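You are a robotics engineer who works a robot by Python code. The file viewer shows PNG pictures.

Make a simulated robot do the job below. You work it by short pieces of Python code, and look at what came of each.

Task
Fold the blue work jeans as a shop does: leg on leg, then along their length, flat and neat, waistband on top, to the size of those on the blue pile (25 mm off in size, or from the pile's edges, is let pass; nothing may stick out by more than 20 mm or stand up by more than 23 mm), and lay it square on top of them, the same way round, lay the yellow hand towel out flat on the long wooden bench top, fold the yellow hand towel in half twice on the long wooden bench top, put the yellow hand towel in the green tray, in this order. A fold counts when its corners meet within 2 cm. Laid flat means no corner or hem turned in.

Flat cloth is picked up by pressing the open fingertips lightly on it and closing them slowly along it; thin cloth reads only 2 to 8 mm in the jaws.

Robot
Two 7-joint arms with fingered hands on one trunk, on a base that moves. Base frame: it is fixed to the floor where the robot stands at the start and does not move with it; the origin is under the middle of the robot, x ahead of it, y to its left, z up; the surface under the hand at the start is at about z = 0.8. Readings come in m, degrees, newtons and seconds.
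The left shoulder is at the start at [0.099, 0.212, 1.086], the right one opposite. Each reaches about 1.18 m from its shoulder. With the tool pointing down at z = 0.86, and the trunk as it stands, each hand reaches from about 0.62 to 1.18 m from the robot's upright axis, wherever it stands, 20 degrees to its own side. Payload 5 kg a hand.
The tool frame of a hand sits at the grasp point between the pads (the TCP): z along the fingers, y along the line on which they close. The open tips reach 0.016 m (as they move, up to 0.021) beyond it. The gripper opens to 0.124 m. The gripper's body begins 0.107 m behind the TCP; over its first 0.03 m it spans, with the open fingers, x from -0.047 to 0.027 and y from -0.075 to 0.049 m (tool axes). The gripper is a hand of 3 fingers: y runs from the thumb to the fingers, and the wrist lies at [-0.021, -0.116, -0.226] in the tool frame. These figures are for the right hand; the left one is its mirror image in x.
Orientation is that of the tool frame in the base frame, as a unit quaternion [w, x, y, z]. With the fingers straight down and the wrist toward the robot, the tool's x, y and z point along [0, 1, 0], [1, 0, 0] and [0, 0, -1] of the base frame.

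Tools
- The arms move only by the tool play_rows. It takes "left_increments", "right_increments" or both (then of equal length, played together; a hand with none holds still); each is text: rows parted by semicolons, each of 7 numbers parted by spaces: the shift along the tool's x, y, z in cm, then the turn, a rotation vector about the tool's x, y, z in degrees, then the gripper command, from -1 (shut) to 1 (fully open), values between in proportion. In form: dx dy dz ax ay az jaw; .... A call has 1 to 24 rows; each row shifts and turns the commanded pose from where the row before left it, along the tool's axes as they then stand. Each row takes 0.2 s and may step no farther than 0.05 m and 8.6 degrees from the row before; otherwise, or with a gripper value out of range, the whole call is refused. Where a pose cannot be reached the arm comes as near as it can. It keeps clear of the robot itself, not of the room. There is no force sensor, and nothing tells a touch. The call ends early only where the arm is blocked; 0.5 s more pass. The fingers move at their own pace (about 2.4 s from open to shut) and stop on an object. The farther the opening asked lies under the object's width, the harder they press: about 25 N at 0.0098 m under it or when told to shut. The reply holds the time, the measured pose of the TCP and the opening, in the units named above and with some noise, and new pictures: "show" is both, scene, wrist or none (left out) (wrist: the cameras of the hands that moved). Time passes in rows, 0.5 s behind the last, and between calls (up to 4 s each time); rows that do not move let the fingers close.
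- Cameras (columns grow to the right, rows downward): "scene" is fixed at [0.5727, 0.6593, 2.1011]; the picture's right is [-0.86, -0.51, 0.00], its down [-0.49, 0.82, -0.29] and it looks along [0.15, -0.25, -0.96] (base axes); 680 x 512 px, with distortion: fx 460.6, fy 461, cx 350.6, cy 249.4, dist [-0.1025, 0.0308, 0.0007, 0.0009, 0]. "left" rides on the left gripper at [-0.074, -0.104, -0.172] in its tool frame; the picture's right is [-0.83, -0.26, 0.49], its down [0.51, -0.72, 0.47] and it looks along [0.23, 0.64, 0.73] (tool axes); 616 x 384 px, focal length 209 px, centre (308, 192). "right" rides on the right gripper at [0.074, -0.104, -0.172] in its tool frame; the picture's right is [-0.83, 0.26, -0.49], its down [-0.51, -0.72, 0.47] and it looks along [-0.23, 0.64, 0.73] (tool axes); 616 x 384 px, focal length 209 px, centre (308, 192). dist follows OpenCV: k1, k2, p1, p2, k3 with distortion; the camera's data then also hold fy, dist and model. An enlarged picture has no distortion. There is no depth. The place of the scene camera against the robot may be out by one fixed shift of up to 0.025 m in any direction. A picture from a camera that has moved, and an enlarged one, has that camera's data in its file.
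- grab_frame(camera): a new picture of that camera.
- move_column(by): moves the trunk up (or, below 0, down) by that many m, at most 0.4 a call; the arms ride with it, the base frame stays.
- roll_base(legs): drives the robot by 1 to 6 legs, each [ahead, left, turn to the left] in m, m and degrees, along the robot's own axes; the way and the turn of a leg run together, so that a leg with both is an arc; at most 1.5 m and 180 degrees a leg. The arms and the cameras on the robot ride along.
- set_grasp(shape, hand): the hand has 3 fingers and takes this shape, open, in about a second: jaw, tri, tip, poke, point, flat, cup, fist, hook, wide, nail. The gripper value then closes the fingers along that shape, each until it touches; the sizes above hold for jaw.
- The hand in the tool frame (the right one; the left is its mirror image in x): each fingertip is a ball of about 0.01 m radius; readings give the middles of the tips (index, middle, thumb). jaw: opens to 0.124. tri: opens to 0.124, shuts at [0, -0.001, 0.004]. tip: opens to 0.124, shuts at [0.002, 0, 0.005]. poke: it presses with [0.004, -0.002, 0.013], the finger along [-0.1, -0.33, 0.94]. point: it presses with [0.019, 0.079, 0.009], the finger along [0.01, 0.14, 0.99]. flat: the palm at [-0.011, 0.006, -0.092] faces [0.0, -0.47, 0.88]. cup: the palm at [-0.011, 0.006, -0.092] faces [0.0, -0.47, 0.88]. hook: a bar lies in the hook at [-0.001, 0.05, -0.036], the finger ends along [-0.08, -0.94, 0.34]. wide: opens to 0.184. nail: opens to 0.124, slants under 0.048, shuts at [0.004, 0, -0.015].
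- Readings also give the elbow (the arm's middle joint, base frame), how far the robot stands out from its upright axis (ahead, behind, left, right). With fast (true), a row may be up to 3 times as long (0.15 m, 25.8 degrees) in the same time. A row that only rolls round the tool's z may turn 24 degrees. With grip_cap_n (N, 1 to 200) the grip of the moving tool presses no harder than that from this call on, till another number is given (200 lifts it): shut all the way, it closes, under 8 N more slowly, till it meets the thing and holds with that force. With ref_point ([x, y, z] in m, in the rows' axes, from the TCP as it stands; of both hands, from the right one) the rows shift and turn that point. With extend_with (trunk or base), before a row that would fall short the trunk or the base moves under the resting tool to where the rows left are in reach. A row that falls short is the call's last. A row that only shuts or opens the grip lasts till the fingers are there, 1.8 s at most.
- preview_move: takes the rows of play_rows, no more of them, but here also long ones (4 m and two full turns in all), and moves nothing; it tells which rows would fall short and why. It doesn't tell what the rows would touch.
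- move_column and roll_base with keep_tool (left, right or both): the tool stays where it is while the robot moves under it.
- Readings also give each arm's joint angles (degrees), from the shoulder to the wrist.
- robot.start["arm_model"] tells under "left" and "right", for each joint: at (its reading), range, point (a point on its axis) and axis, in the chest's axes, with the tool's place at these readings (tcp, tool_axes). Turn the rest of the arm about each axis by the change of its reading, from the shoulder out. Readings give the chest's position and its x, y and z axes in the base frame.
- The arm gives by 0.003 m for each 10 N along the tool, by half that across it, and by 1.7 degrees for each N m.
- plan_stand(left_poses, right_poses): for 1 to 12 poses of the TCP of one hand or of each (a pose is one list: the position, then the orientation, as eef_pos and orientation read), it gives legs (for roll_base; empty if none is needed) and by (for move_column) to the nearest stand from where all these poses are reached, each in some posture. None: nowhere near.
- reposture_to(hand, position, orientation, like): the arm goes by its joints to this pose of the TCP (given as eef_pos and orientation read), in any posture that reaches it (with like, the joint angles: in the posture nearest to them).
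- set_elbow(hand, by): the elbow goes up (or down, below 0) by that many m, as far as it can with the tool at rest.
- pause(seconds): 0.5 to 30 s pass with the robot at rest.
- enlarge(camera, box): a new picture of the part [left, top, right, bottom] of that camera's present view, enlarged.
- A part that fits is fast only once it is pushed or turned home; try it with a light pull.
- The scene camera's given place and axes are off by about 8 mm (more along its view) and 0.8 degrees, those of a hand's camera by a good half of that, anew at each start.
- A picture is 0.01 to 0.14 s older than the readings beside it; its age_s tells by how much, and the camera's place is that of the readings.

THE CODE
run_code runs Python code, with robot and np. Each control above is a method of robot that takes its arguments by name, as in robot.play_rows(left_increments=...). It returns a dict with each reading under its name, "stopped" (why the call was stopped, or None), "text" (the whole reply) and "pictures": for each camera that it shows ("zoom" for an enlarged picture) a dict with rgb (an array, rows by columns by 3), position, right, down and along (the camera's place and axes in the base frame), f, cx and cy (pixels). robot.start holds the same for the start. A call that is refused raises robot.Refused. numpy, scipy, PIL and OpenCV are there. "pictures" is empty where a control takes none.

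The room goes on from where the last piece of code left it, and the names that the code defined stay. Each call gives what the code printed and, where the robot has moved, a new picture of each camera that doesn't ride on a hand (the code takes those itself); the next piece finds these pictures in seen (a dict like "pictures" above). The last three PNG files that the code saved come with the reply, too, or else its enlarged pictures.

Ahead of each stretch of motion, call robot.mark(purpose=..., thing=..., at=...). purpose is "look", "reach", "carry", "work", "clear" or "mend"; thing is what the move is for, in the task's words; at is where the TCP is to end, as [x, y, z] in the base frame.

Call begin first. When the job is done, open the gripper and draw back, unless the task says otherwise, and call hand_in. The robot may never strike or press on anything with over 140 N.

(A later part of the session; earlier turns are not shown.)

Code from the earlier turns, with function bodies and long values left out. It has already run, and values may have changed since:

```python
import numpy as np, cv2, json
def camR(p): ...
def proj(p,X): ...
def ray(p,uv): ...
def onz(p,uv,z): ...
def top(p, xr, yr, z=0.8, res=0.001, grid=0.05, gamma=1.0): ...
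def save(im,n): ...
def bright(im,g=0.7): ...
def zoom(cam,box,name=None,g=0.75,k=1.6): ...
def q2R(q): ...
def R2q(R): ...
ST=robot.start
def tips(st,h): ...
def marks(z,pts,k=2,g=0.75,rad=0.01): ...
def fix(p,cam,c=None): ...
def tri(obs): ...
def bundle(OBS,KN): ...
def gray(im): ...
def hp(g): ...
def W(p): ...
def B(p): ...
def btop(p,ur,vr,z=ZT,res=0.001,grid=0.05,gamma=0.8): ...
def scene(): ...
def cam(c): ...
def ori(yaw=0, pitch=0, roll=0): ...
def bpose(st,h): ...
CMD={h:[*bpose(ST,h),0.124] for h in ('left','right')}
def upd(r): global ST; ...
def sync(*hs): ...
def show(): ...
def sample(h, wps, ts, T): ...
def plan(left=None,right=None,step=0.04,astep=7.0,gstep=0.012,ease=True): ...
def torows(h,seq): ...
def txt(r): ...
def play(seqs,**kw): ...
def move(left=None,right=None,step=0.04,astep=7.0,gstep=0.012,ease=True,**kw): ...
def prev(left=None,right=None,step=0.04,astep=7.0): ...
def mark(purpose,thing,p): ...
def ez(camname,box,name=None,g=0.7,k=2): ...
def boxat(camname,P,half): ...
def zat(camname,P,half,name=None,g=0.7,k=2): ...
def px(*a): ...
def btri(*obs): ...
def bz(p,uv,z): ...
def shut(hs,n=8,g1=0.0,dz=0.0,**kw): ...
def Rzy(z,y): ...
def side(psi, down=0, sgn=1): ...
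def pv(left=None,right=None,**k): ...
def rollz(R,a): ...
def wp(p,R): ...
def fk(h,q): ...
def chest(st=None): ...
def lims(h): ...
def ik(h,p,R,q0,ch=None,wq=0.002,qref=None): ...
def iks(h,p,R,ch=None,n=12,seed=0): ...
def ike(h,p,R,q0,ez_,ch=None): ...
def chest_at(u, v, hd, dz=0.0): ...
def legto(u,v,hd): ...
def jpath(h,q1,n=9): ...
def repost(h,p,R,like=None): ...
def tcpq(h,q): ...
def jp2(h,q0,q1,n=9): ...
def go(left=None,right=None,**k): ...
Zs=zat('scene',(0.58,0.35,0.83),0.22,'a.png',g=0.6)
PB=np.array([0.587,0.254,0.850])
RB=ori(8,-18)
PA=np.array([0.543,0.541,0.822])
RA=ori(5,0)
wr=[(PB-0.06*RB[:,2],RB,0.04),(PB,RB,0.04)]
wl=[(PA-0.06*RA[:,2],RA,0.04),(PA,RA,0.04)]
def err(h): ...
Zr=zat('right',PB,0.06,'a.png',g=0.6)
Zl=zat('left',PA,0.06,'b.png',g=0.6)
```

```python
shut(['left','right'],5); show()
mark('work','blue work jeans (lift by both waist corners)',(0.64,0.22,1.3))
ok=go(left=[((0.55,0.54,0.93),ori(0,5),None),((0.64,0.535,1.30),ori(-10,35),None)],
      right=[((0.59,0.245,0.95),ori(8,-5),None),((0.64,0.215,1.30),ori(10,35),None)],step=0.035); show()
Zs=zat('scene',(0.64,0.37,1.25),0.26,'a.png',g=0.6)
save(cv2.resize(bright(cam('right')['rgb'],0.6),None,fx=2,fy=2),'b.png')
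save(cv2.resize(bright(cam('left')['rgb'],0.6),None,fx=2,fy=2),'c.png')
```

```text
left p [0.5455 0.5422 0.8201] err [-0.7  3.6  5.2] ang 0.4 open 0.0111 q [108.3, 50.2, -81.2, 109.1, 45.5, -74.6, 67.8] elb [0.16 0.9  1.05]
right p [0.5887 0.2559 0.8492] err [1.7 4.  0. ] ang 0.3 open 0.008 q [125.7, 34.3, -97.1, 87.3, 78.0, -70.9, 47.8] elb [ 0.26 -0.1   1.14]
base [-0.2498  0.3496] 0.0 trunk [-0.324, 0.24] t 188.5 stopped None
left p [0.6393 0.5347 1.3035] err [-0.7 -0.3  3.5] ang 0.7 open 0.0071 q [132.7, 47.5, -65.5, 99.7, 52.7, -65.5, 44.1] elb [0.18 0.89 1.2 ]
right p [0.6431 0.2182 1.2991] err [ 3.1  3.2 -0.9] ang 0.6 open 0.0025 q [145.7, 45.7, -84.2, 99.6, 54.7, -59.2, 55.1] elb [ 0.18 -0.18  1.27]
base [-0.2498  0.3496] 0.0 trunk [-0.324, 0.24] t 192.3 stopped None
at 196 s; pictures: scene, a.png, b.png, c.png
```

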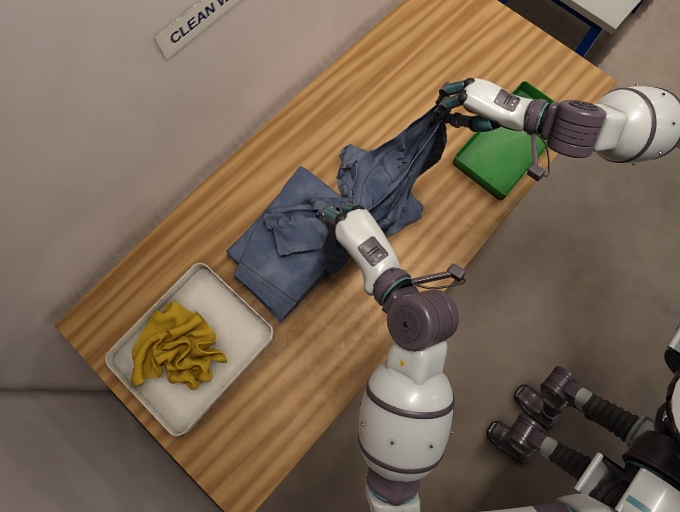

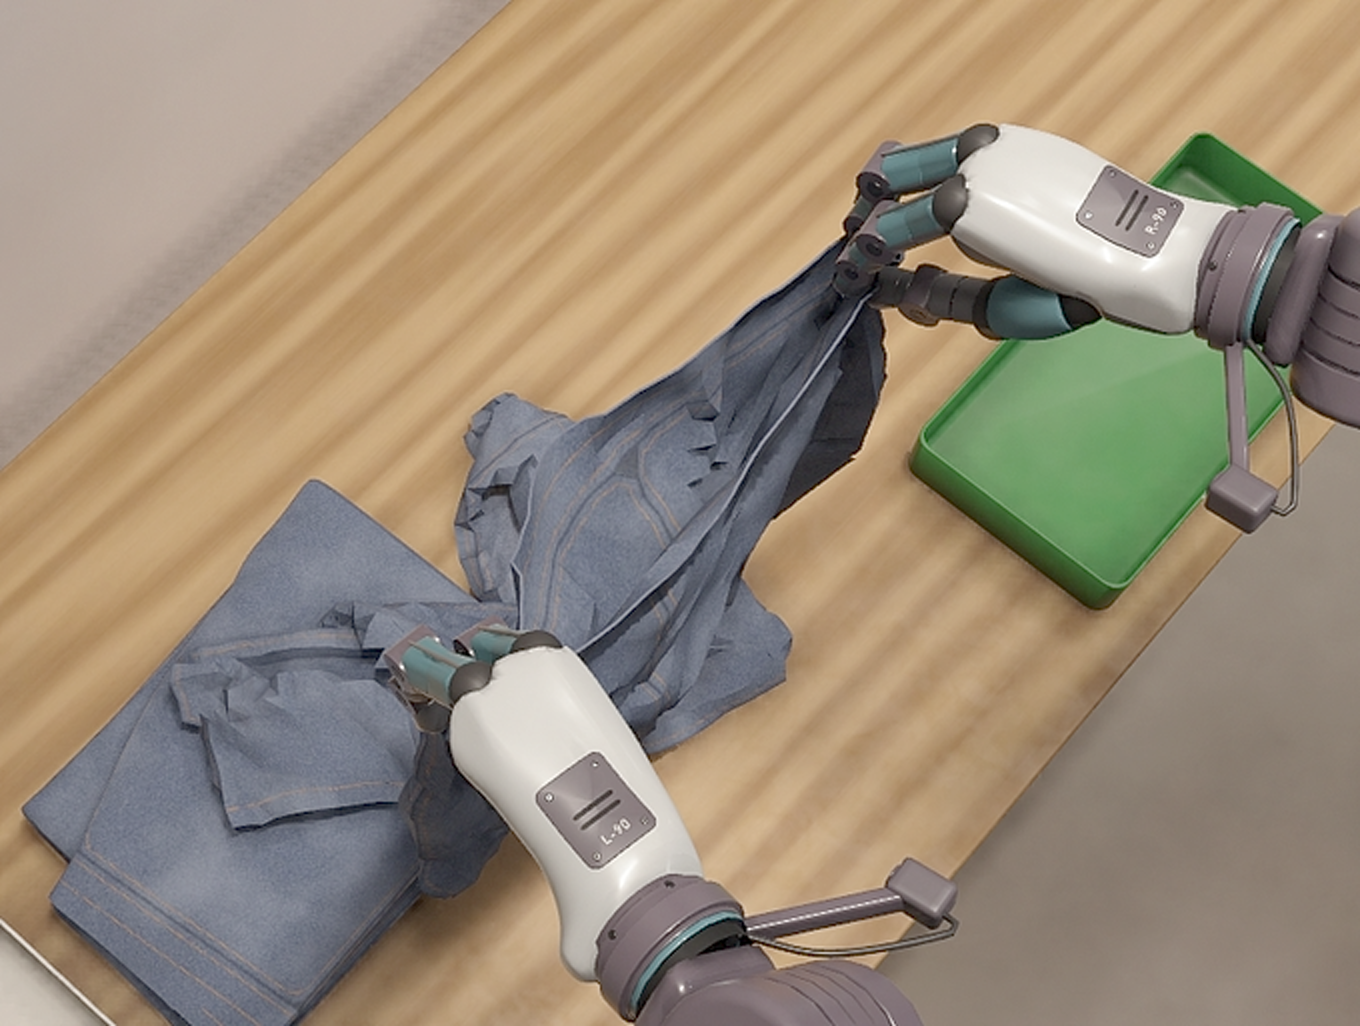

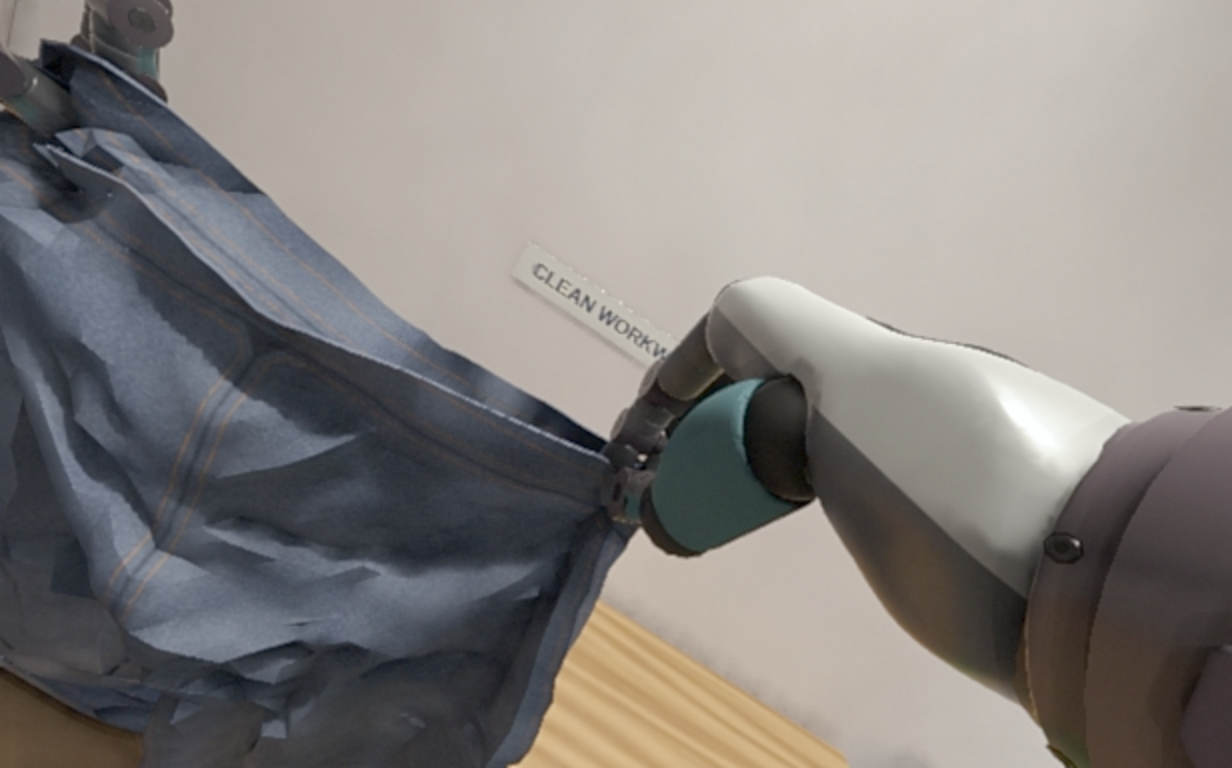

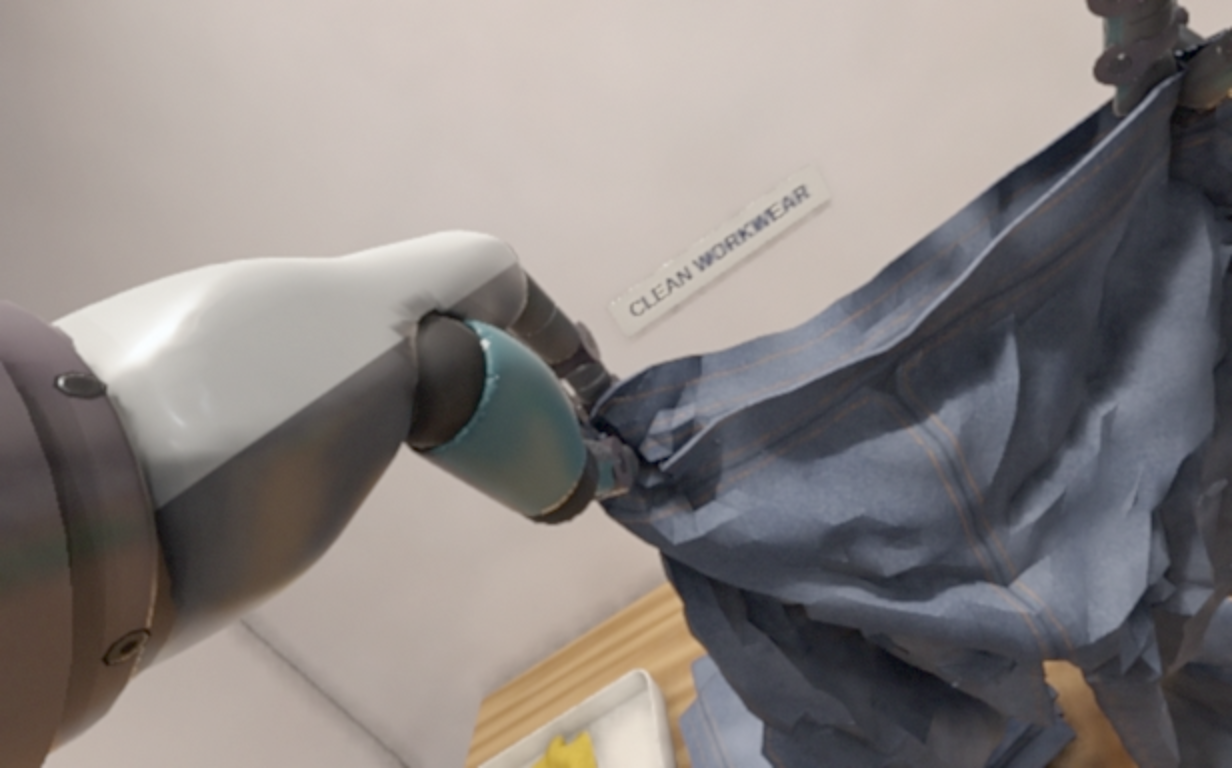

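```python
mark('work','blue work jeans (hang them out)',(0.70,0.15,1.93))
r=upd(robot.move_column(by=0.23)); sync(); show()
ok=go(left=[((0.70,0.475,1.93),ori(-10,75),None)],right=[((0.70,0.145,1.93),ori(10,75),None)],step=0.035); show()
Zs=ez('scene',[300,0,560,260],'a.png',g=0.55)
save(cv2.resize(bright(cam('right')['rgb'],0.6),None,fx=2,fy=2),'b.png')
save(cv2.resize(bright(cam('left')['rgb'],0.6),None,fx=2,fy=2),'c.png')
```

```text
left p [0.6419 0.5355 1.5311] err [0. 0. 0.] ang 0.0 open 0.0071 q [92.2, 33.2, -40.9, 87.3, 41.7, -71.1, 26.8] elb [0.18 0.8  1.35]
right p [0.6463 0.2186 1.5245] err [0. 0. 0.] ang 0.0 open 0.0025 q [96.3, 32.4, -49.3, 87.1, 42.2, -69.2, 33.8] elb [ 0.18 -0.1   1.37]
base [-0.2497  0.3496] 0.0 trunk [-0.554, 0.01] t 200.1 stopped None
left p [0.6945 0.471  1.9317] err [-5.5 -4.   1.7] ang 0.3 open 0.006 q [115.6, 14.0, -37.1, 52.5, 26.3, -36.0, 21.8] elb [0.2  0.66 1.53]
right p [0.6922 0.1427 1.9344] err [-7.8 -2.3  4.4] ang 0.2 open 0.0022 q [117.0, 21.5, -41.3, 52.5, 36.7, -33.4, 17.9] elb [ 0.19 -0.01  1.54]
base [-0.2499  0.3496] 0.0 trunk [-0.554, 0.01] t 203.9 stopped None
at 207 s; pictures: scene, a.png, b.png, c.png
```

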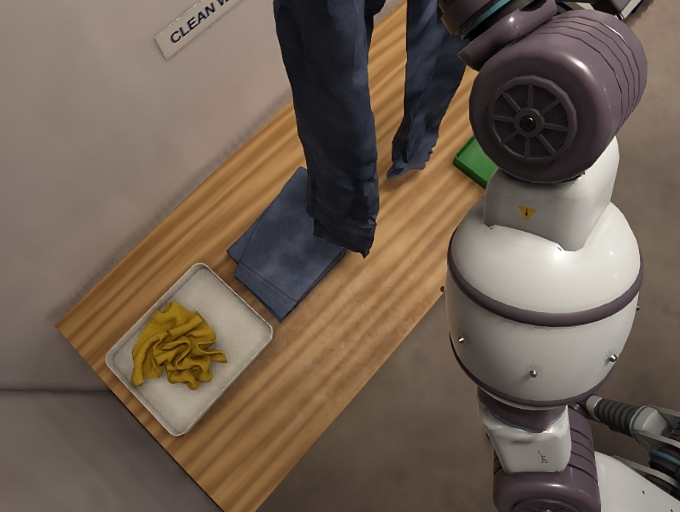

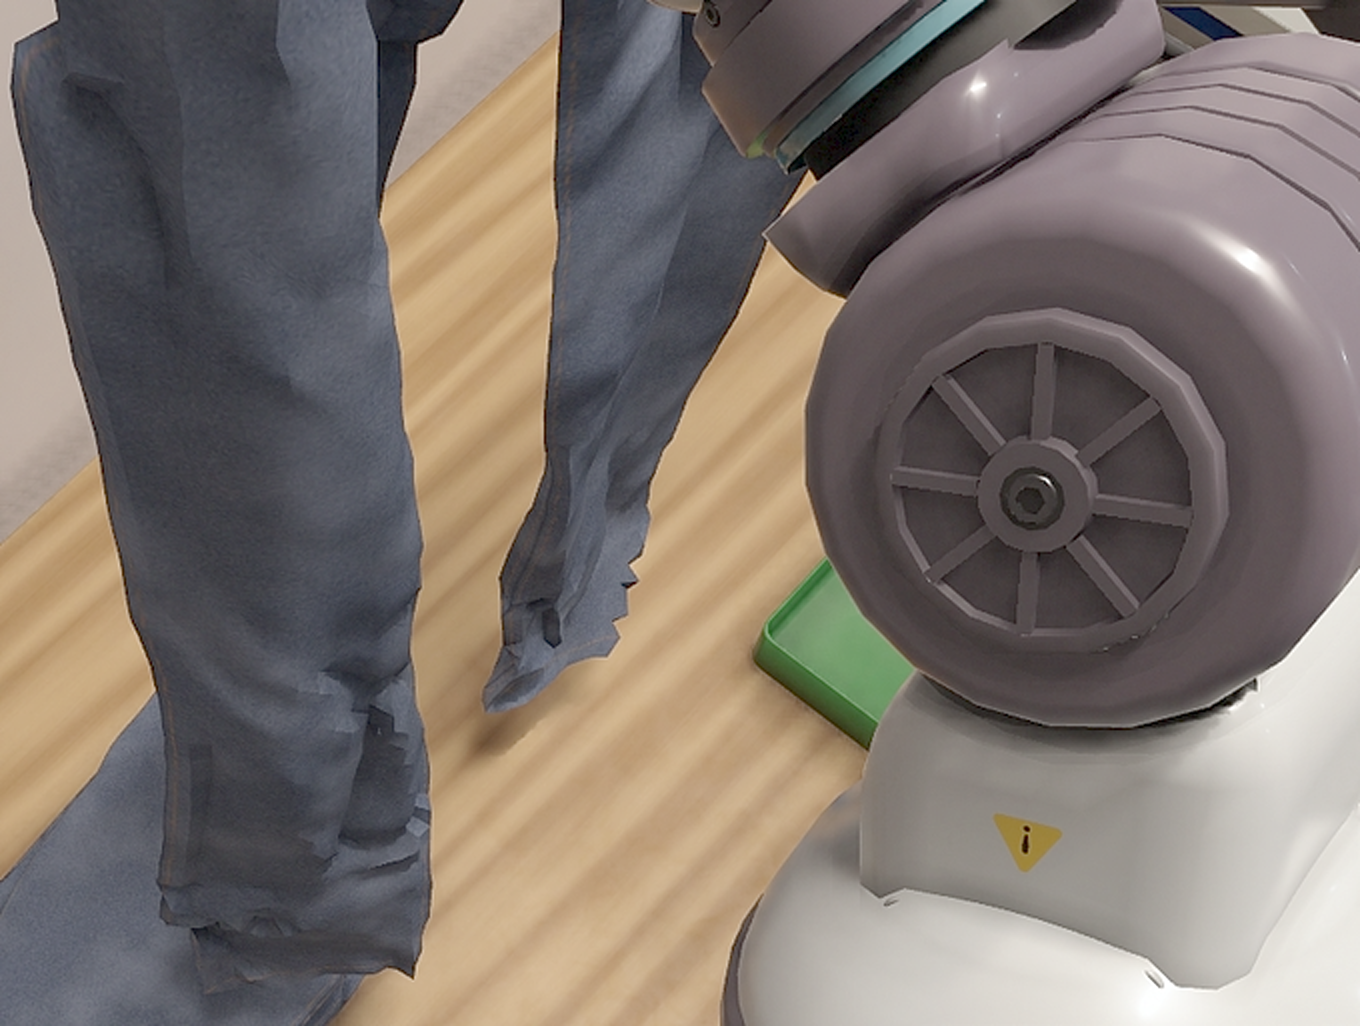

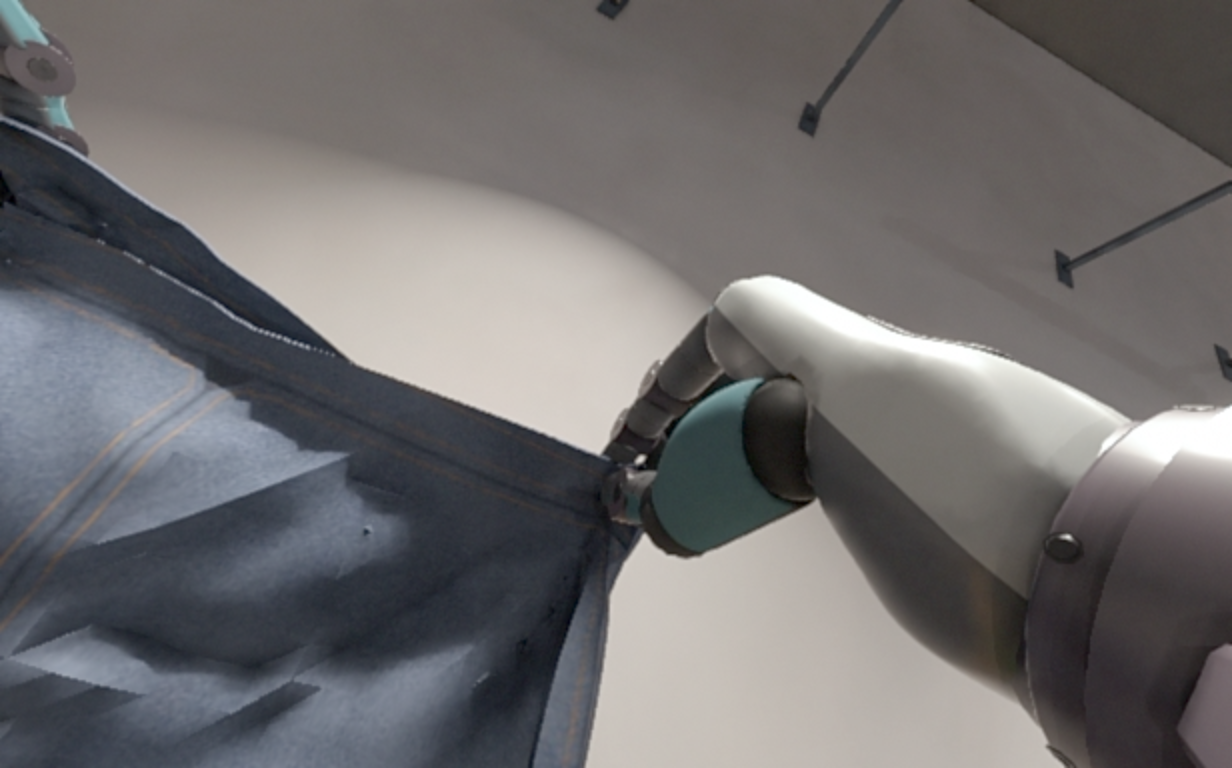

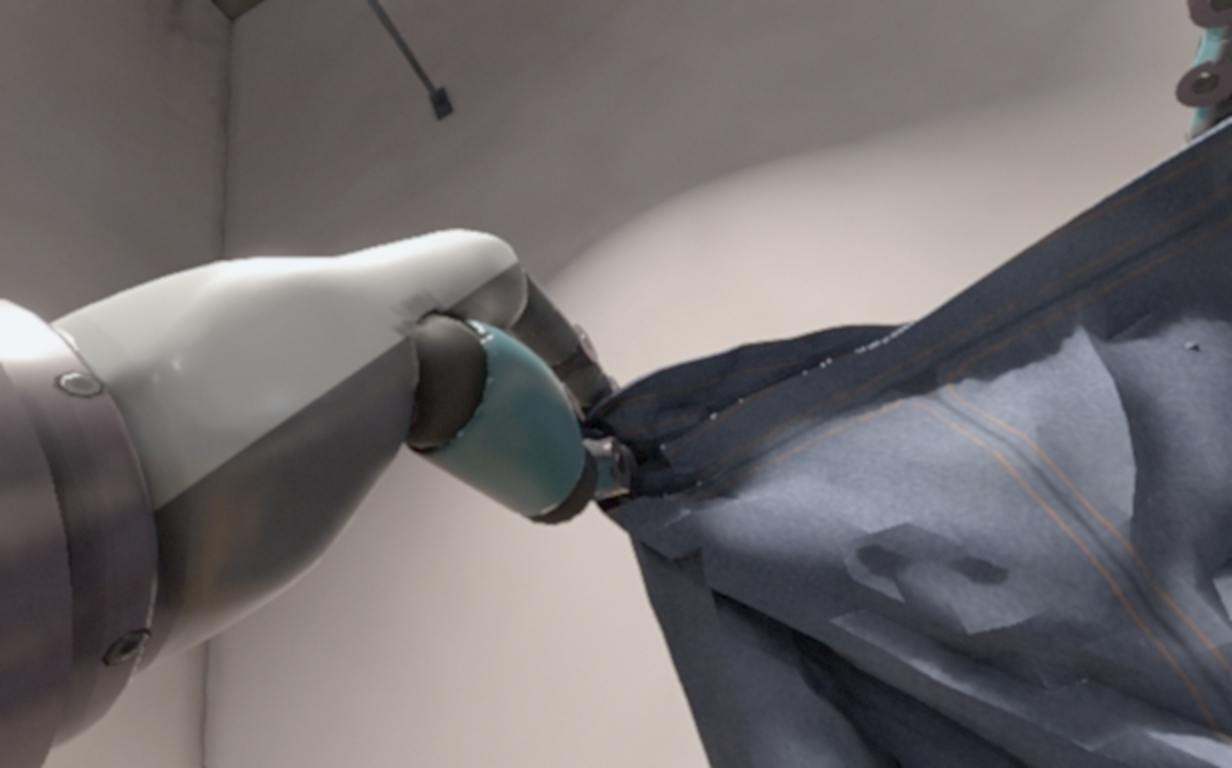

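```python
Za=ez('scene',[375,110,455,190],'a.png',g=0.5)
Zb=ez('scene',[295,170,395,265],'b.png',g=0.5)
for z in (0.86,0.9,0.94): print(z,B(onz(scene(),[[313,233],[365,255],[388,178],[424,165]],z)).round(3))
```

```text
0.86 [[0.794 0.485 0.86 ]
 [0.641 0.435 0.86 ]
 [0.747 0.211 0.86 ]
 [0.694 0.106 0.86 ]]
0.9 [[0.782 0.493 0.9  ]
 [0.634 0.445 0.9  ]
 [0.737 0.228 0.9  ]
 [0.686 0.126 0.9  ]]
0.94 [[0.771 0.501 0.94 ]
 [0.628 0.455 0.94 ]
 [0.726 0.245 0.94 ]
 [0.677 0.146 0.94 ]]
at 216 s; pictures: a.png, b.png
```

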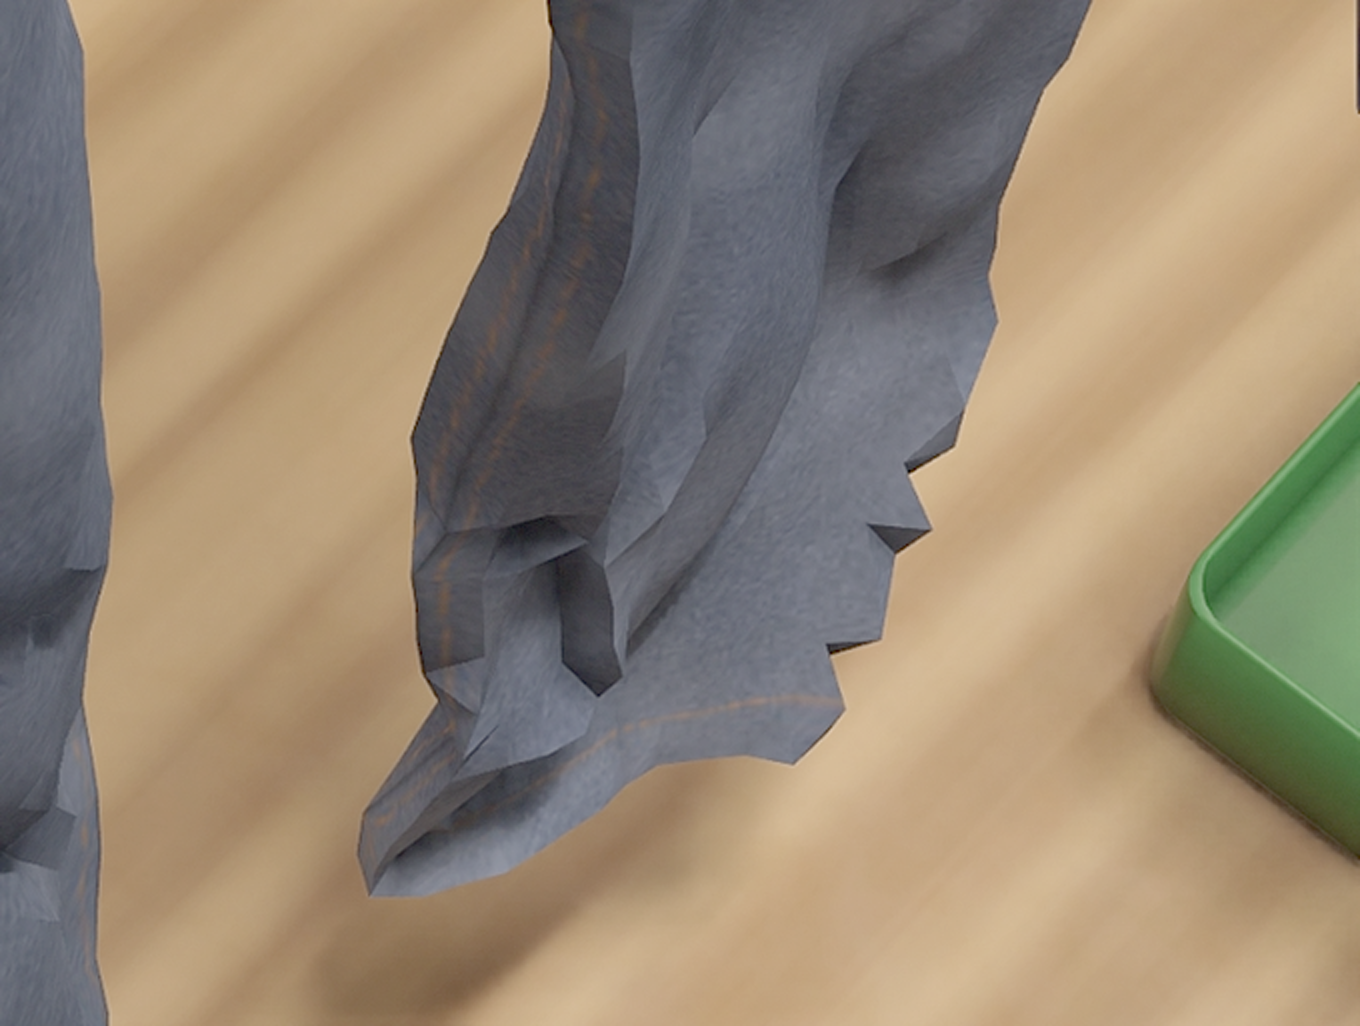

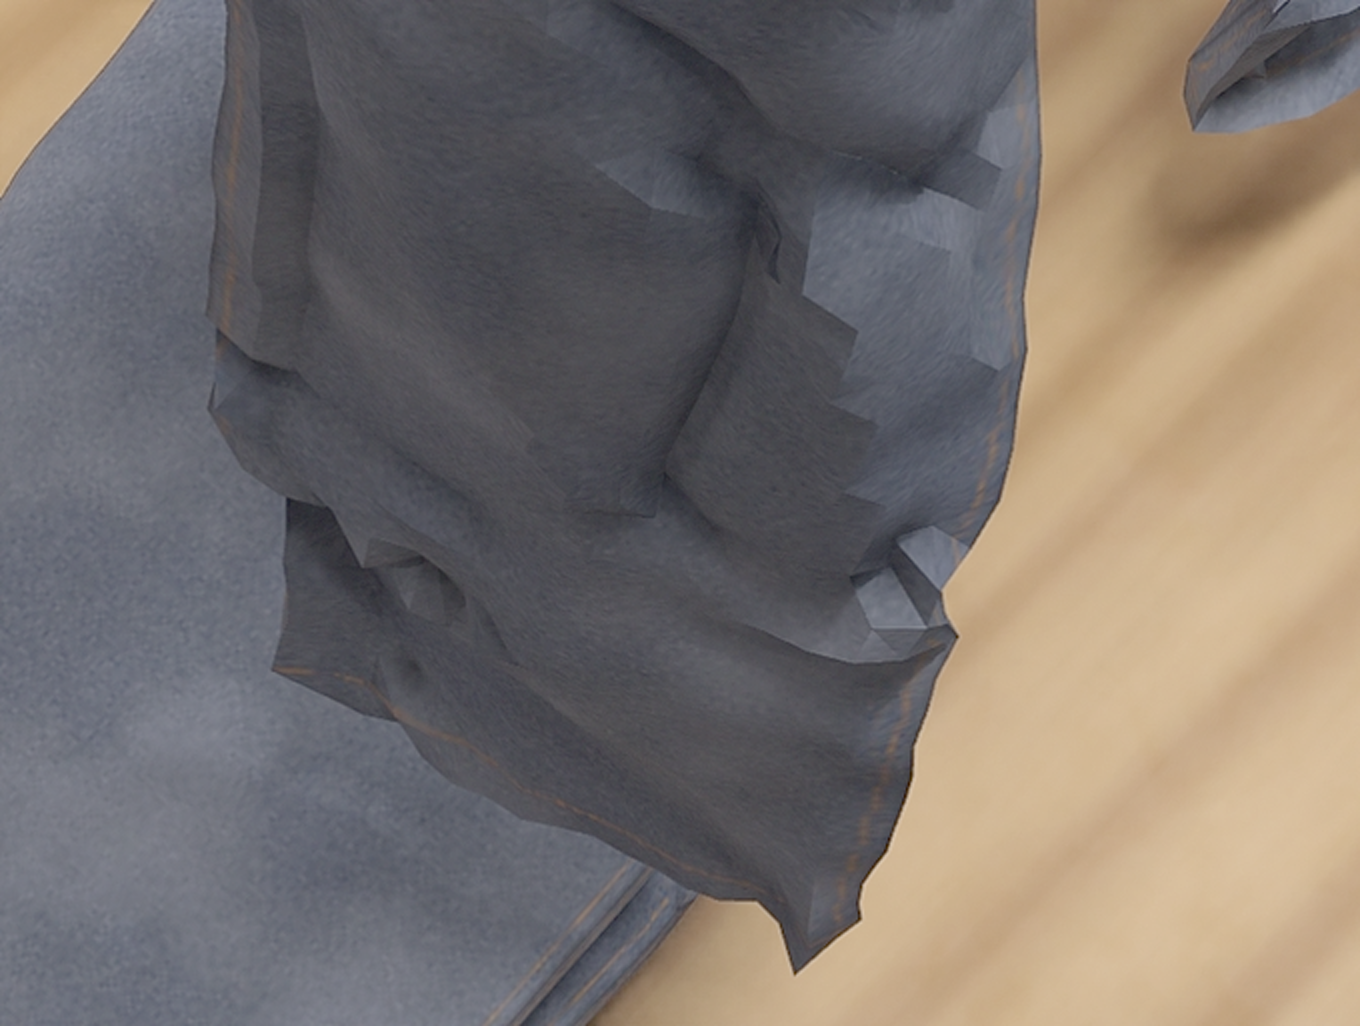

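```python
def track(h,poses,ch,q0=None,verbose=True):
    q=np.array(ST[h+'_joint angles'],float) if q0 is None else q0; c,C=ch; out=[]
    for p,R in poses:
        q,e,m=ik(h,p,R,q,ch,wq=0.01); el=c+C@fk(h,q)[2][3]; out.append((q,e,m))
        if verbose: print('  ',h,np.round(p,2),q.round(0),'e %.3f m %d'%(e,m),'elb',el.round(2))
    return q
print(chest())
for S1 in ((0.08,0.28,25),(0.02,0.25,30)):
    print(S1); ch=chest_at(*S1)
    ql=track('left',[tuple(CMD['left'][:2]),((0.555,0.60,1.93),ori(35,75)),((0.555,0.35,1.62),ori(30,50)),((0.555,0.12,1.38),ori(25,30))],ch)
    qr=track('right',[tuple(CMD['right'][:2]),((0.885,0.60,1.93),ori(75,75)),((0.885,0.35,1.62),ori(80,60)),((0.885,0.12,1.38),ori(85,50))],ch)
for S2 in ((0.05,-0.35,10),(0.0,-0.4,15)):
    print(S2); ch=chest_at(*S2)
    track('left',[((0.555,0.12,1.38),ori(25,30)),((0.56,-0.2,1.1),ori(20,10)),((0.6,-0.44,0.95),ori(0,0)),((0.85,-0.44,0.85),ori(-80,0))],ch,ql)
    track('right',[((0.885,0.12,1.38),ori(85,50)),((0.885,-0.2,1.08),ori(85,45)),((0.885,-0.45,0.825),ori(88,40))],ch,qr)
```

```text
(array([-0.2566,  0.3481,  1.3737]), array([[ 0.9873, -0.0039,  0.1584],
       [ 0.004 ,  1.    ,  0.0004],
       [-0.1585,  0.0003,  0.9874]]))
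(0.08, 0.28, 25)
   left [0.7  0.48 1.93] [114.  17. -38.  93.  36. -56.  40.] e 0.000 m 39 elb [0.35 0.77 1.52]
   left [0.56 0.6  1.93] [127.  27. -50. 107.  16. -96.  48.] e 0.000 m 18 elb [0.26 0.81 1.6 ]
   left [0.56 0.35 1.62] [ 149.   14.  -84.  123.   58. -110.  103.] e 0.000 m 4 elb [0.24 0.67 1.74]
   left [0.56 0.12 1.38] [ 148.  -16.  -91.  113.   75. -101.  127.] e 0.000 m 6 elb [0.34 0.45 1.71]
   right [0.7  0.14 1.93] [123.  56. -38. 112.  33. -85.  36.] e 0.000 m 30 elb [ 0.57 -0.15  1.51]
   right [0.88 0.6  1.93] [113.  10. -16.  48.  82. -47. -28.] e 0.000 m 32 elb [0.62 0.22 1.52]
   right [0.88 0.35 1.62] [ 78.  35.  -5.  85.  97. -66. -25.] e 0.000 m 48 elb [0.64 0.01 1.26]
   right [0.88 0.12 1.38] [ 49.  49.  13.  83. 115. -84. -46.] e 0.000 m 30 elb [ 0.54 -0.14  1.16]
(0.02, 0.25, 30)
   left [0.7  0.48 1.93] [114.  12. -41.  82.  39. -45.  36.] e 0.000 m 34 elb [0.28 0.73 1.52]
   left [0.56 0.6  1.93] [123.  21. -49.  99.  12. -87.  48.] e 0.000 m 28 elb [0.2  0.77 1.57]
   left [0.56 0.35 1.62] [ 140.   11.  -81.  117.   47. -107.   95.] e 0.000 m 8 elb [0.21 0.67 1.68]
   left [0.56 0.12 1.38] [141. -16. -91. 109.  66. -99. 120.] e 0.000 m 6 elb [0.3  0.46 1.67]
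   right [0.7  0.14 1.93] [120.  56. -37. 108.  28. -82.  33.] e 0.000 m 32 elb [ 0.55 -0.13  1.5 ]
   right [0.88 0.6  1.93] [120.   8.  -4.  27.  78. -49. -45.] e 0.001 m 25 elb [0.54 0.23 1.57]
   right [0.88 0.35 1.62] [ 80.  34.  -1.  76.  92. -70. -30.] e 0.000 m 44 elb [0.61 0.04 1.27]
   right [0.88 0.12 1.38] [ 53.  50.  13.  75. 112. -86. -49.] e 0.000 m 29 elb [ 0.53 -0.13  1.17]
(0.05, -0.35, 10)
   left [0.56 0.12 1.38] [118.  82. -86. 137.  46. -79.  70.] e 0.000 m 7 elb [0.04 0.34 1.41]
   left [ 0.56 -0.2   1.1 ] [  99.   40. -101.  138.   37.  -98.  108.] e 0.000 m 6 elb [0.36 0.2  1.36]
   left [ 0.6  -0.44  0.95] [  85.   14. -101.  113.   34.  -85.   96.] e 0.000 m 30 elb [0.46 0.02 1.25]
   left [ 0.85 -0.44  0.85] [ 71.  -5. -66.  37.  85. -61. -62.] e 0.001 m 17 elb [ 0.46 -0.14  1.16]
   right [0.88 0.12 1.38] [ 88. -10. -32.  37. 100. -51. -60.] e 0.000 m 13 elb [ 0.54 -0.38  1.31]
   right [ 0.88 -0.2   1.08] [ 57.  16. -25.  63. 104. -64. -70.] e 0.000 m 39 elb [ 0.48 -0.61  1.08]
   right [ 0.88 -0.45  0.82] [  62.   19.  -16.   13.  103.  -88. -113.] e 0.006 m 11 elb [ 0.51 -0.63  1.13]
(0.0, -0.4, 15)
   left [0.56 0.12 1.38] [116.  74. -88. 125.  44. -70.  67.] e 0.000 m 18 elb [-0.01  0.28  1.42]
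   left [ 0.56 -0.2   1.1 ] [ 96.  40. -97. 130.  36. -90.  97.] e 0.000 m 14 elb [0.26 0.18 1.35]
   left [ 0.6  -0.44  0.95] [ 83.  14. -97. 107.  34. -79.  85.] e 0.000 m 36 elb [0.37 0.01 1.23]
   left [ 0.85 -0.44  0.85] [ 78. -18. -77.   9. 106. -59. -82.] e 0.174 m 4 elb [ 0.41 -0.26  1.22]
   right [0.88 0.12 1.38] [ 99. -13. -28.   9. 108. -50. -78.] e 0.157 m 7 elb [ 0.48 -0.36  1.4 ]
   right [ 0.88 -0.2   1.08] [  84.    5.  -15.    2.  102.  -81. -100.] e 0.388 m 0 elb [ 0.53 -0.51  1.28]
   right [ 0.88 -0.45  0.82] [  65.   19.   -4.    9.   92.  -84. -114.] e 0.144 m 7 elb [ 0.49 -0.64  1.14]
at 216 s; pictures: none, as the robot has not moved
```

```python
for S1 in ((0.05,0.35,14),):
    print(S1); ch=chest_at(*S1)
    ql=track('left',[tuple(CMD['left'][:2]),((0.555,0.60,1.94),ori(20,80)),((0.555,0.35,1.65),ori(15,65)),((0.555,0.12,1.42),ori(10,45))],ch)
    qr=track('right',[tuple(CMD['right'][:2]),((0.885,0.60,1.94),ori(70,75)),((0.885,0.35,1.65),ori(75,60)),((0.885,0.12,1.42),ori(80,50))],ch)
for S2 in ((-0.03,-0.28,5),):
  for dz in (0,-0.2):
    print(S2,dz); ch=chest_at(*S2,dz)
    track('left',[((0.555,0.12,1.42),ori(10,45)),((0.56,-0.2,1.1),ori(10,15)),((0.6,-0.44,0.95),ori(0,0)),((0.85,-0.44,0.85),ori(-70,0))],ch,np.array([125,50,-70,110,50,-70,50.]))
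    track('right',[((0.885,0.12,1.42),ori(80,50)),((0.885,-0.2,1.08),ori(80,45)),((0.885,-0.45,0.825),ori(80,40))],ch,np.array([120,20,-70,60,100,-50,0.]))
```

```text
(0.05, 0.35, 14)
   left [0.7  0.48 1.93] [114.  19. -38.  95.  28. -63.  42.] e 0.000 m 41 elb [0.4  0.79 1.52]
   left [0.56 0.6  1.94] [123.  30. -44. 111.  16. -90.  45.] e 0.000 m 24 elb [0.32 0.86 1.57]
   left [0.56 0.35 1.65] [ 138.   17.  -80.  128.   32. -113.   92.] e 0.000 m 1 elb [0.34 0.75 1.67]
   left [0.56 0.12 1.42] [ 142.  -13.  -94.  114.   54. -106.  121.] e 0.000 m 8 elb [0.37 0.5  1.68]
   right [0.7  0.14 1.93] [117.  52. -35. 105.  36. -73.  35.] e 0.000 m 38 elb [ 0.48 -0.14  1.49]
   right [0.88 0.6  1.94] [118.   1. -12.  35.  86. -47. -37.] e 0.001 m 24 elb [0.54 0.25 1.56]
   right [0.88 0.35 1.65] [ 86.  27. -10.  73.  97. -68. -30.] e 0.000 m 46 elb [0.58 0.05 1.31]
   right [0.88 0.12 1.42] [ 68.  43.  -3.  68. 114. -86. -50.] e 0.000 m 28 elb [ 0.5  -0.09  1.22]
(-0.03, -0.28, 5) 0
   left [0.56 0.12 1.42] [103.  83. -74. 137.  31. -64.  71.] e 0.000 m 7 elb [0.02 0.41 1.39]
   left [ 0.56 -0.2   1.1 ] [ 90.  38. -92. 130.  28. -95.  96.] e 0.000 m 13 elb [0.33 0.23 1.31]
   left [ 0.6  -0.44  0.95] [ 81.  10. -94.  98.  34. -84.  88.] e 0.000 m 31 elb [0.41 0.02 1.22]
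   left [ 0.85 -0.44  0.85] [ 78. -16. -76.   9. 101. -49. -66.] e 0.184 m 6 elb [ 0.4  -0.2   1.22]
   right [0.88 0.12 1.42] [103. -15. -49.   9. 130. -52. -77.] e 0.117 m 7 elb [ 0.44 -0.3   1.42]
   right [ 0.88 -0.2   1.08] [ 70.  13. -35.  40. 116. -65. -83.] e 0.000 m 36 elb [ 0.43 -0.54  1.16]
   right [ 0.88 -0.45  0.82] [  67.   17.  -25.    9.  111.  -75. -114.] e 0.425 m 7 elb [ 0.42 -0.58  1.15]
(-0.03, -0.28, 5) -0.2
   left [0.56 0.12 1.42] [123.  70. -58. 122.  52. -77.  52.] e 0.000 m 22 elb [0.1  0.38 1.23]
   left [ 0.56 -0.2   1.1 ] [123.  38. -88. 129.  54. -96.  93.] e 0.000 m 15 elb [0.32 0.23 1.27]
   left [ 0.6  -0.44  0.95] [114.  10. -95. 103.  57. -85.  91.] e 0.000 m 30 elb [0.43 0.02 1.21]
   left [ 0.85 -0.44  0.85] [ 97.  -9. -68.  29.  89. -63. -46.] e 0.001 m 14 elb [ 0.43 -0.13  1.08]
   right [0.88 0.12 1.42] [125. -14. -61.   9. 140. -47. -65.] e 0.410 m 7 elb [ 0.42 -0.31  1.31]
   right [ 0.88 -0.2   1.08] [107.   3. -37.   2. 119. -84. -86.] e 0.354 m 0 elb [ 0.48 -0.45  1.18]
   right [ 0.88 -0.45  0.82] [  91.   18.  -24.    2.  106.  -89. -105.] e 0.019 m 0 elb [ 0.46 -0.58  1.06]
at 216 s; pictures: none, as the robot has not moved
```

```python
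mark('work','blue work jeans (lay them out along the bench)',(0.885,0.10,1.40))
r=upd(robot.roll_base(legs=[legto(0.05,0.33,14)],keep_tool='both')); show()
def band(cu,cv,z,ang,half=0.163):
    # ang: CCW turn of the band from lying along v; returns left, right
    a=np.radians(ang); d=np.array([-np.sin(a),np.cos(a),0])*half; c=np.array([cu,cv,z]); return c+d,c-d
l1,r1=band(0.71,0.44,1.96,45); l2,r2=band(0.722,0.60,1.955,90)
wl=[(l1,ori(5,80),None),(l2,ori(20,80),None)]; wr=[(r1,ori(42,75),None),(r2,ori(68,75),None)]
print(pv(left=wl,right=wr))
l3,r3=band(0.722,0.36,1.66,90); l4,r4=band(0.722,0.10,1.40,90)
print(pv(left=wl+[(l3,ori(10,70),None),(l4,ori(0,50),None)],right=wr+[(r3,ori(72,60),None),(r4,ori(72,50),None)]))
```

```text
left p [0.6903 0.4817 1.9324] err [-9.7  6.7  2.4] ang 0.6 open 0.0061 q [111.6, 17.4, -33.3, 95.5, 28.1, -64.8, 37.4] elb [0.4  0.77 1.5 ]
right p [0.6925 0.1516 1.9351] err [-7.5  6.6  5.1] ang 0.4 open 0.0022 q [116.1, 49.4, -33.3, 106.1, 34.0, -75.3, 34.7] elb [ 0.5  -0.13  1.5 ]
base [0.0492 0.3326] 14.600000000000001 trunk [-0.555, 0.009] t 224.2 stopped None
14 rows: every row is in reach
35 rows: every row is in reach
at 225 s; pictures: scene
```

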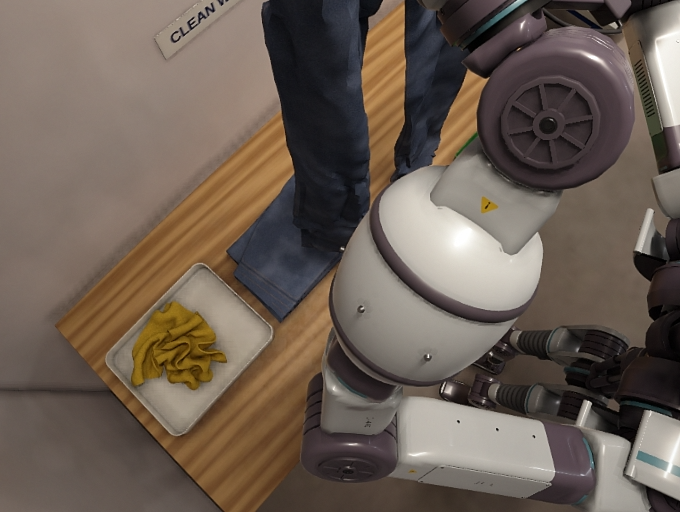

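```python
mark('work','blue work jeans (lay them out along the bench)',r2)
ok=go(left=wl,right=wr,step=0.035,astep=6); show()
save(cv2.resize(bright(cam('right')['rgb'],0.6),None,fx=2,fy=2),'b.png')
```

```text
left p [0.5495 0.6063 1.9544] err [-9.5  6.3 -0.6] ang 0.6 open 0.006 q [119.4, 27.5, -37.0, 108.8, 13.3, -89.8, 38.8] elb [0.34 0.83 1.55]
right p [0.8721 0.6095 1.9616] err [-12.9   9.5   6.6] ang 0.7 open 0.0019 q [120.9, 2.4, -22.5, 32.5, 92.8, -41.5, -36.2] elb [0.54 0.24 1.58]
base [0.0491 0.3327] 14.600000000000001 trunk [-0.555, 0.009] t 230.0 stopped None
at 231 s; pictures: scene, b.png
```

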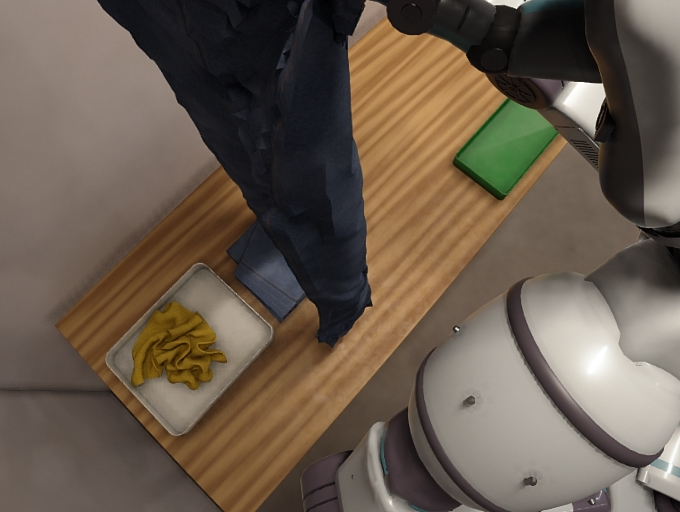

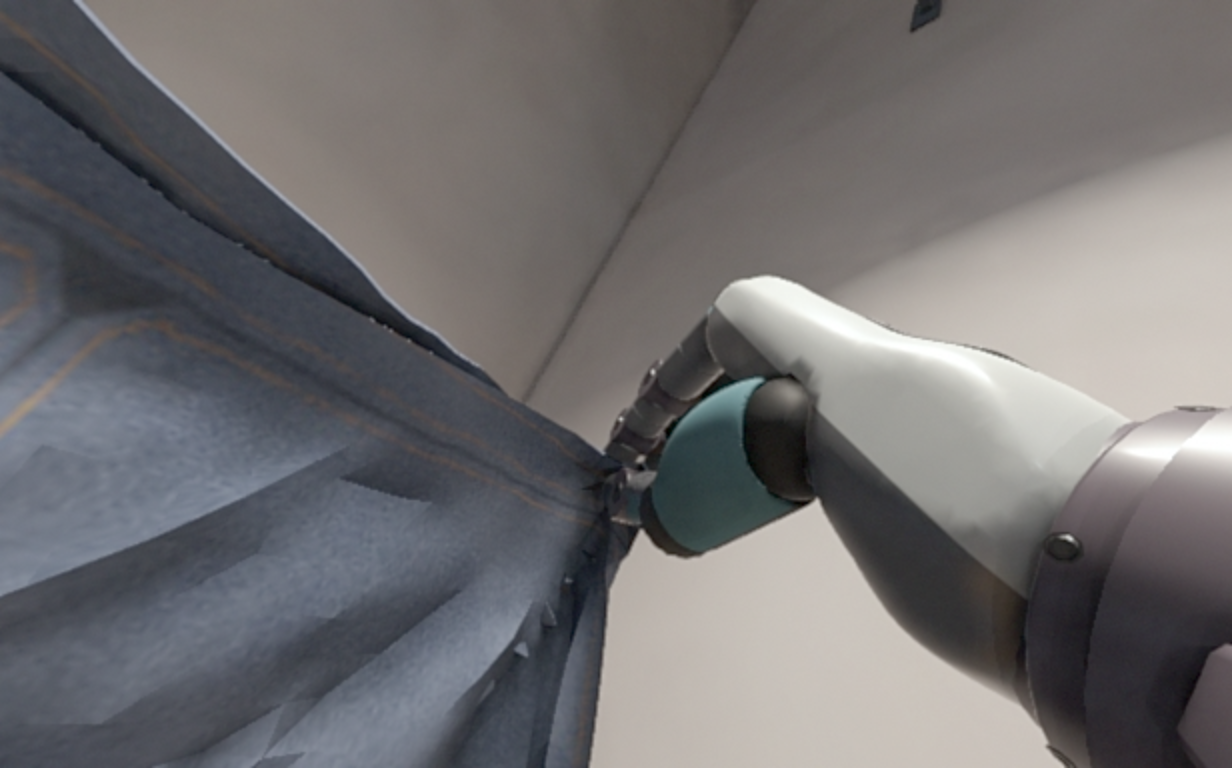

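```python
l3,r3=band(0.728,0.36,1.68,90); l4,r4=band(0.728,0.08,1.40,90)
l2b,r2b=band(0.728,0.58,1.90,90)
mark('work','blue work jeans (lay them out along the bench)',r4)
ok=go(left=[(l2b,ori(20,78),None),(l3,ori(10,70),None),(l4,ori(0,50),None)],right=[(r2b,ori(68,73),None),(r3,ori(72,60),None),(r4,ori(72,50),None)],step=0.035); show()
S=scene(); save(btop(S,(0.38,1.2),(-0.2,0.9),z=0.83,res=0.001,gamma=0.6),'a.png')
```

```text
left p [0.5626 0.0825 1.4013] err [-2.4  2.5  1.3] ang 0.8 open 0.0055 q [131.0, -12.7, -93.3, 117.2, 35.0, -107.3, 114.8] elb [0.42 0.5  1.61]
right p [0.8893 0.0901 1.4042] err [-1.7 10.1  4.2] ang 0.8 open 0.0019 q [61.6, 49.6, -5.0, 74.4, 116.8, -75.3, -49.8] elb [ 0.47 -0.15  1.21]
base [0.0492 0.3326] 14.600000000000001 trunk [-0.555, 0.009] t 236.8 stopped None
at 238 s; pictures: scene, a.png
```

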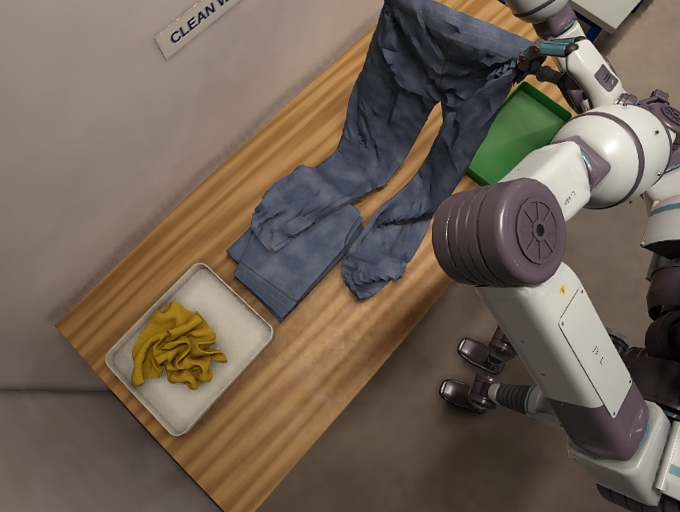

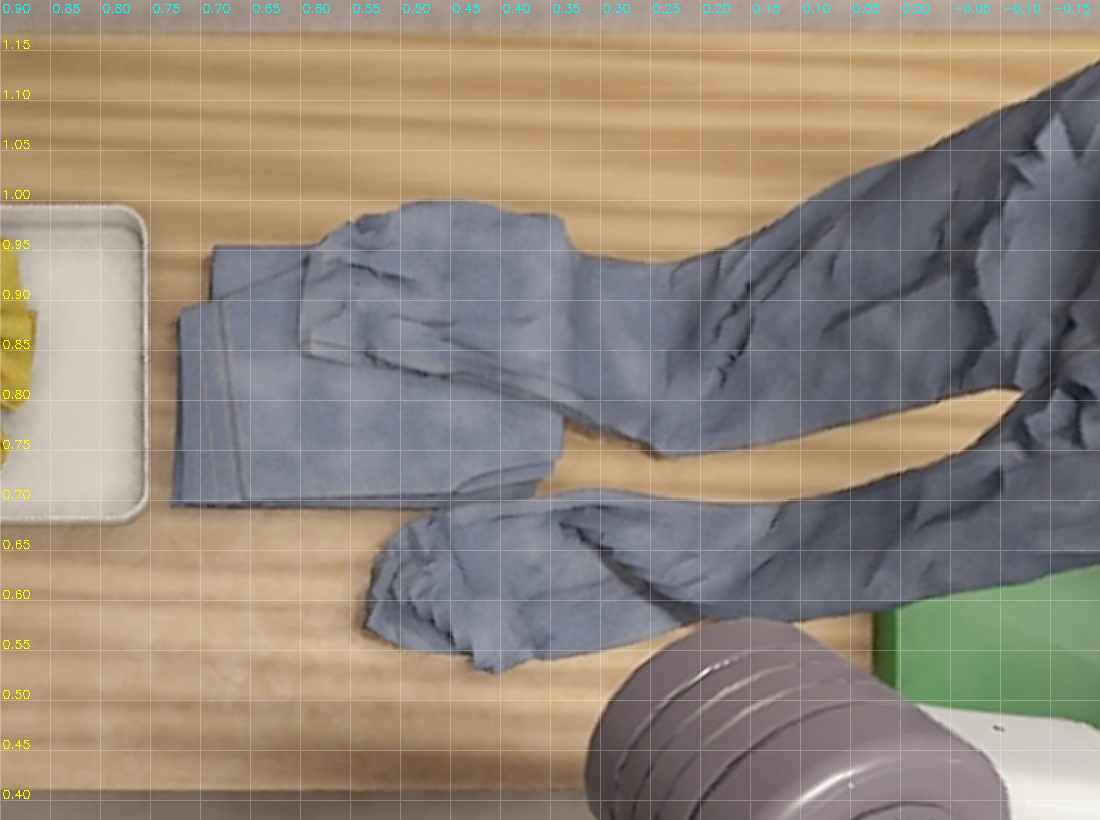

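```python
mark('work','blue work jeans (lay them out along the bench)',(0.885,-0.47,0.83))
r=upd(robot.roll_base(legs=[legto(0.06,-0.2,10)],keep_tool='both')); show()
r=upd(robot.move_column(by=-0.18,keep_tool='both')); show()
S=scene(); save(btop(S,(0.38,1.2),(-0.4,0.7),z=0.83,res=0.001,gamma=0.6),'a.png')
wl=[((0.565,-0.18,1.13),ori(0,20),None),((0.60,-0.44,0.96),ori(0,0),None)]; wr=[((0.888,-0.18,1.12),ori(72,45),None),((0.888,-0.45,0.85),ori(72,38),None)]
print(pv(left=wl,right=wr))
```

```text
left p [0.5634 0.0838 1.4024] err [-1.6  3.8  2.4] ang 0.8 open 0.0055 q [131.4, 15.6, -98.3, 140.9, 30.7, -103.9, 114.4] elb [0.39 0.51 1.62]
right p [0.8885 0.0915 1.405 ] err [-2.5 11.5  5. ] ang 0.8 open 0.0019 q [65.5, 37.8, -17.2, 86.0, 103.9, -60.2, -38.0] elb [ 0.51 -0.29  1.19]
base [0.0593 0.1146] 13.200000000000001 trunk [-0.554, 0.01] t 243.4 stopped None
left p [0.5637 0.0848 1.4035] err [-1.3  4.8  3.5] ang 0.8 open 0.0055 q [158.1, 17.3, -70.9, 133.7, 50.2, -108.0, 96.1] elb [0.43 0.53 1.47]
right p [0.8896 0.0926 1.4061] err [-1.4 12.6  6.1] ang 0.8 open 0.0019 q [103.3, 39.3, -17.1, 88.7, 100.6, -67.1, -20.3] elb [ 0.61 -0.28  1.1 ]
base [0.0593 0.1146] 13.200000000000001 trunk [-0.374, 0.19] t 247.1 stopped None
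21 rows: left hand would fall short: row 13, 14, 15, 16, 17, 18, 19, 20, 21 (row 13: joint 2 at its end ; short by 0.018 m and 1.0 degrees; no clear posture reaches the last pose from here; it does with the base 0.0 m ahead and -0.2 to the left and the trunk moved by 0.15)
at 248 s; pictures: scene, a.png
```

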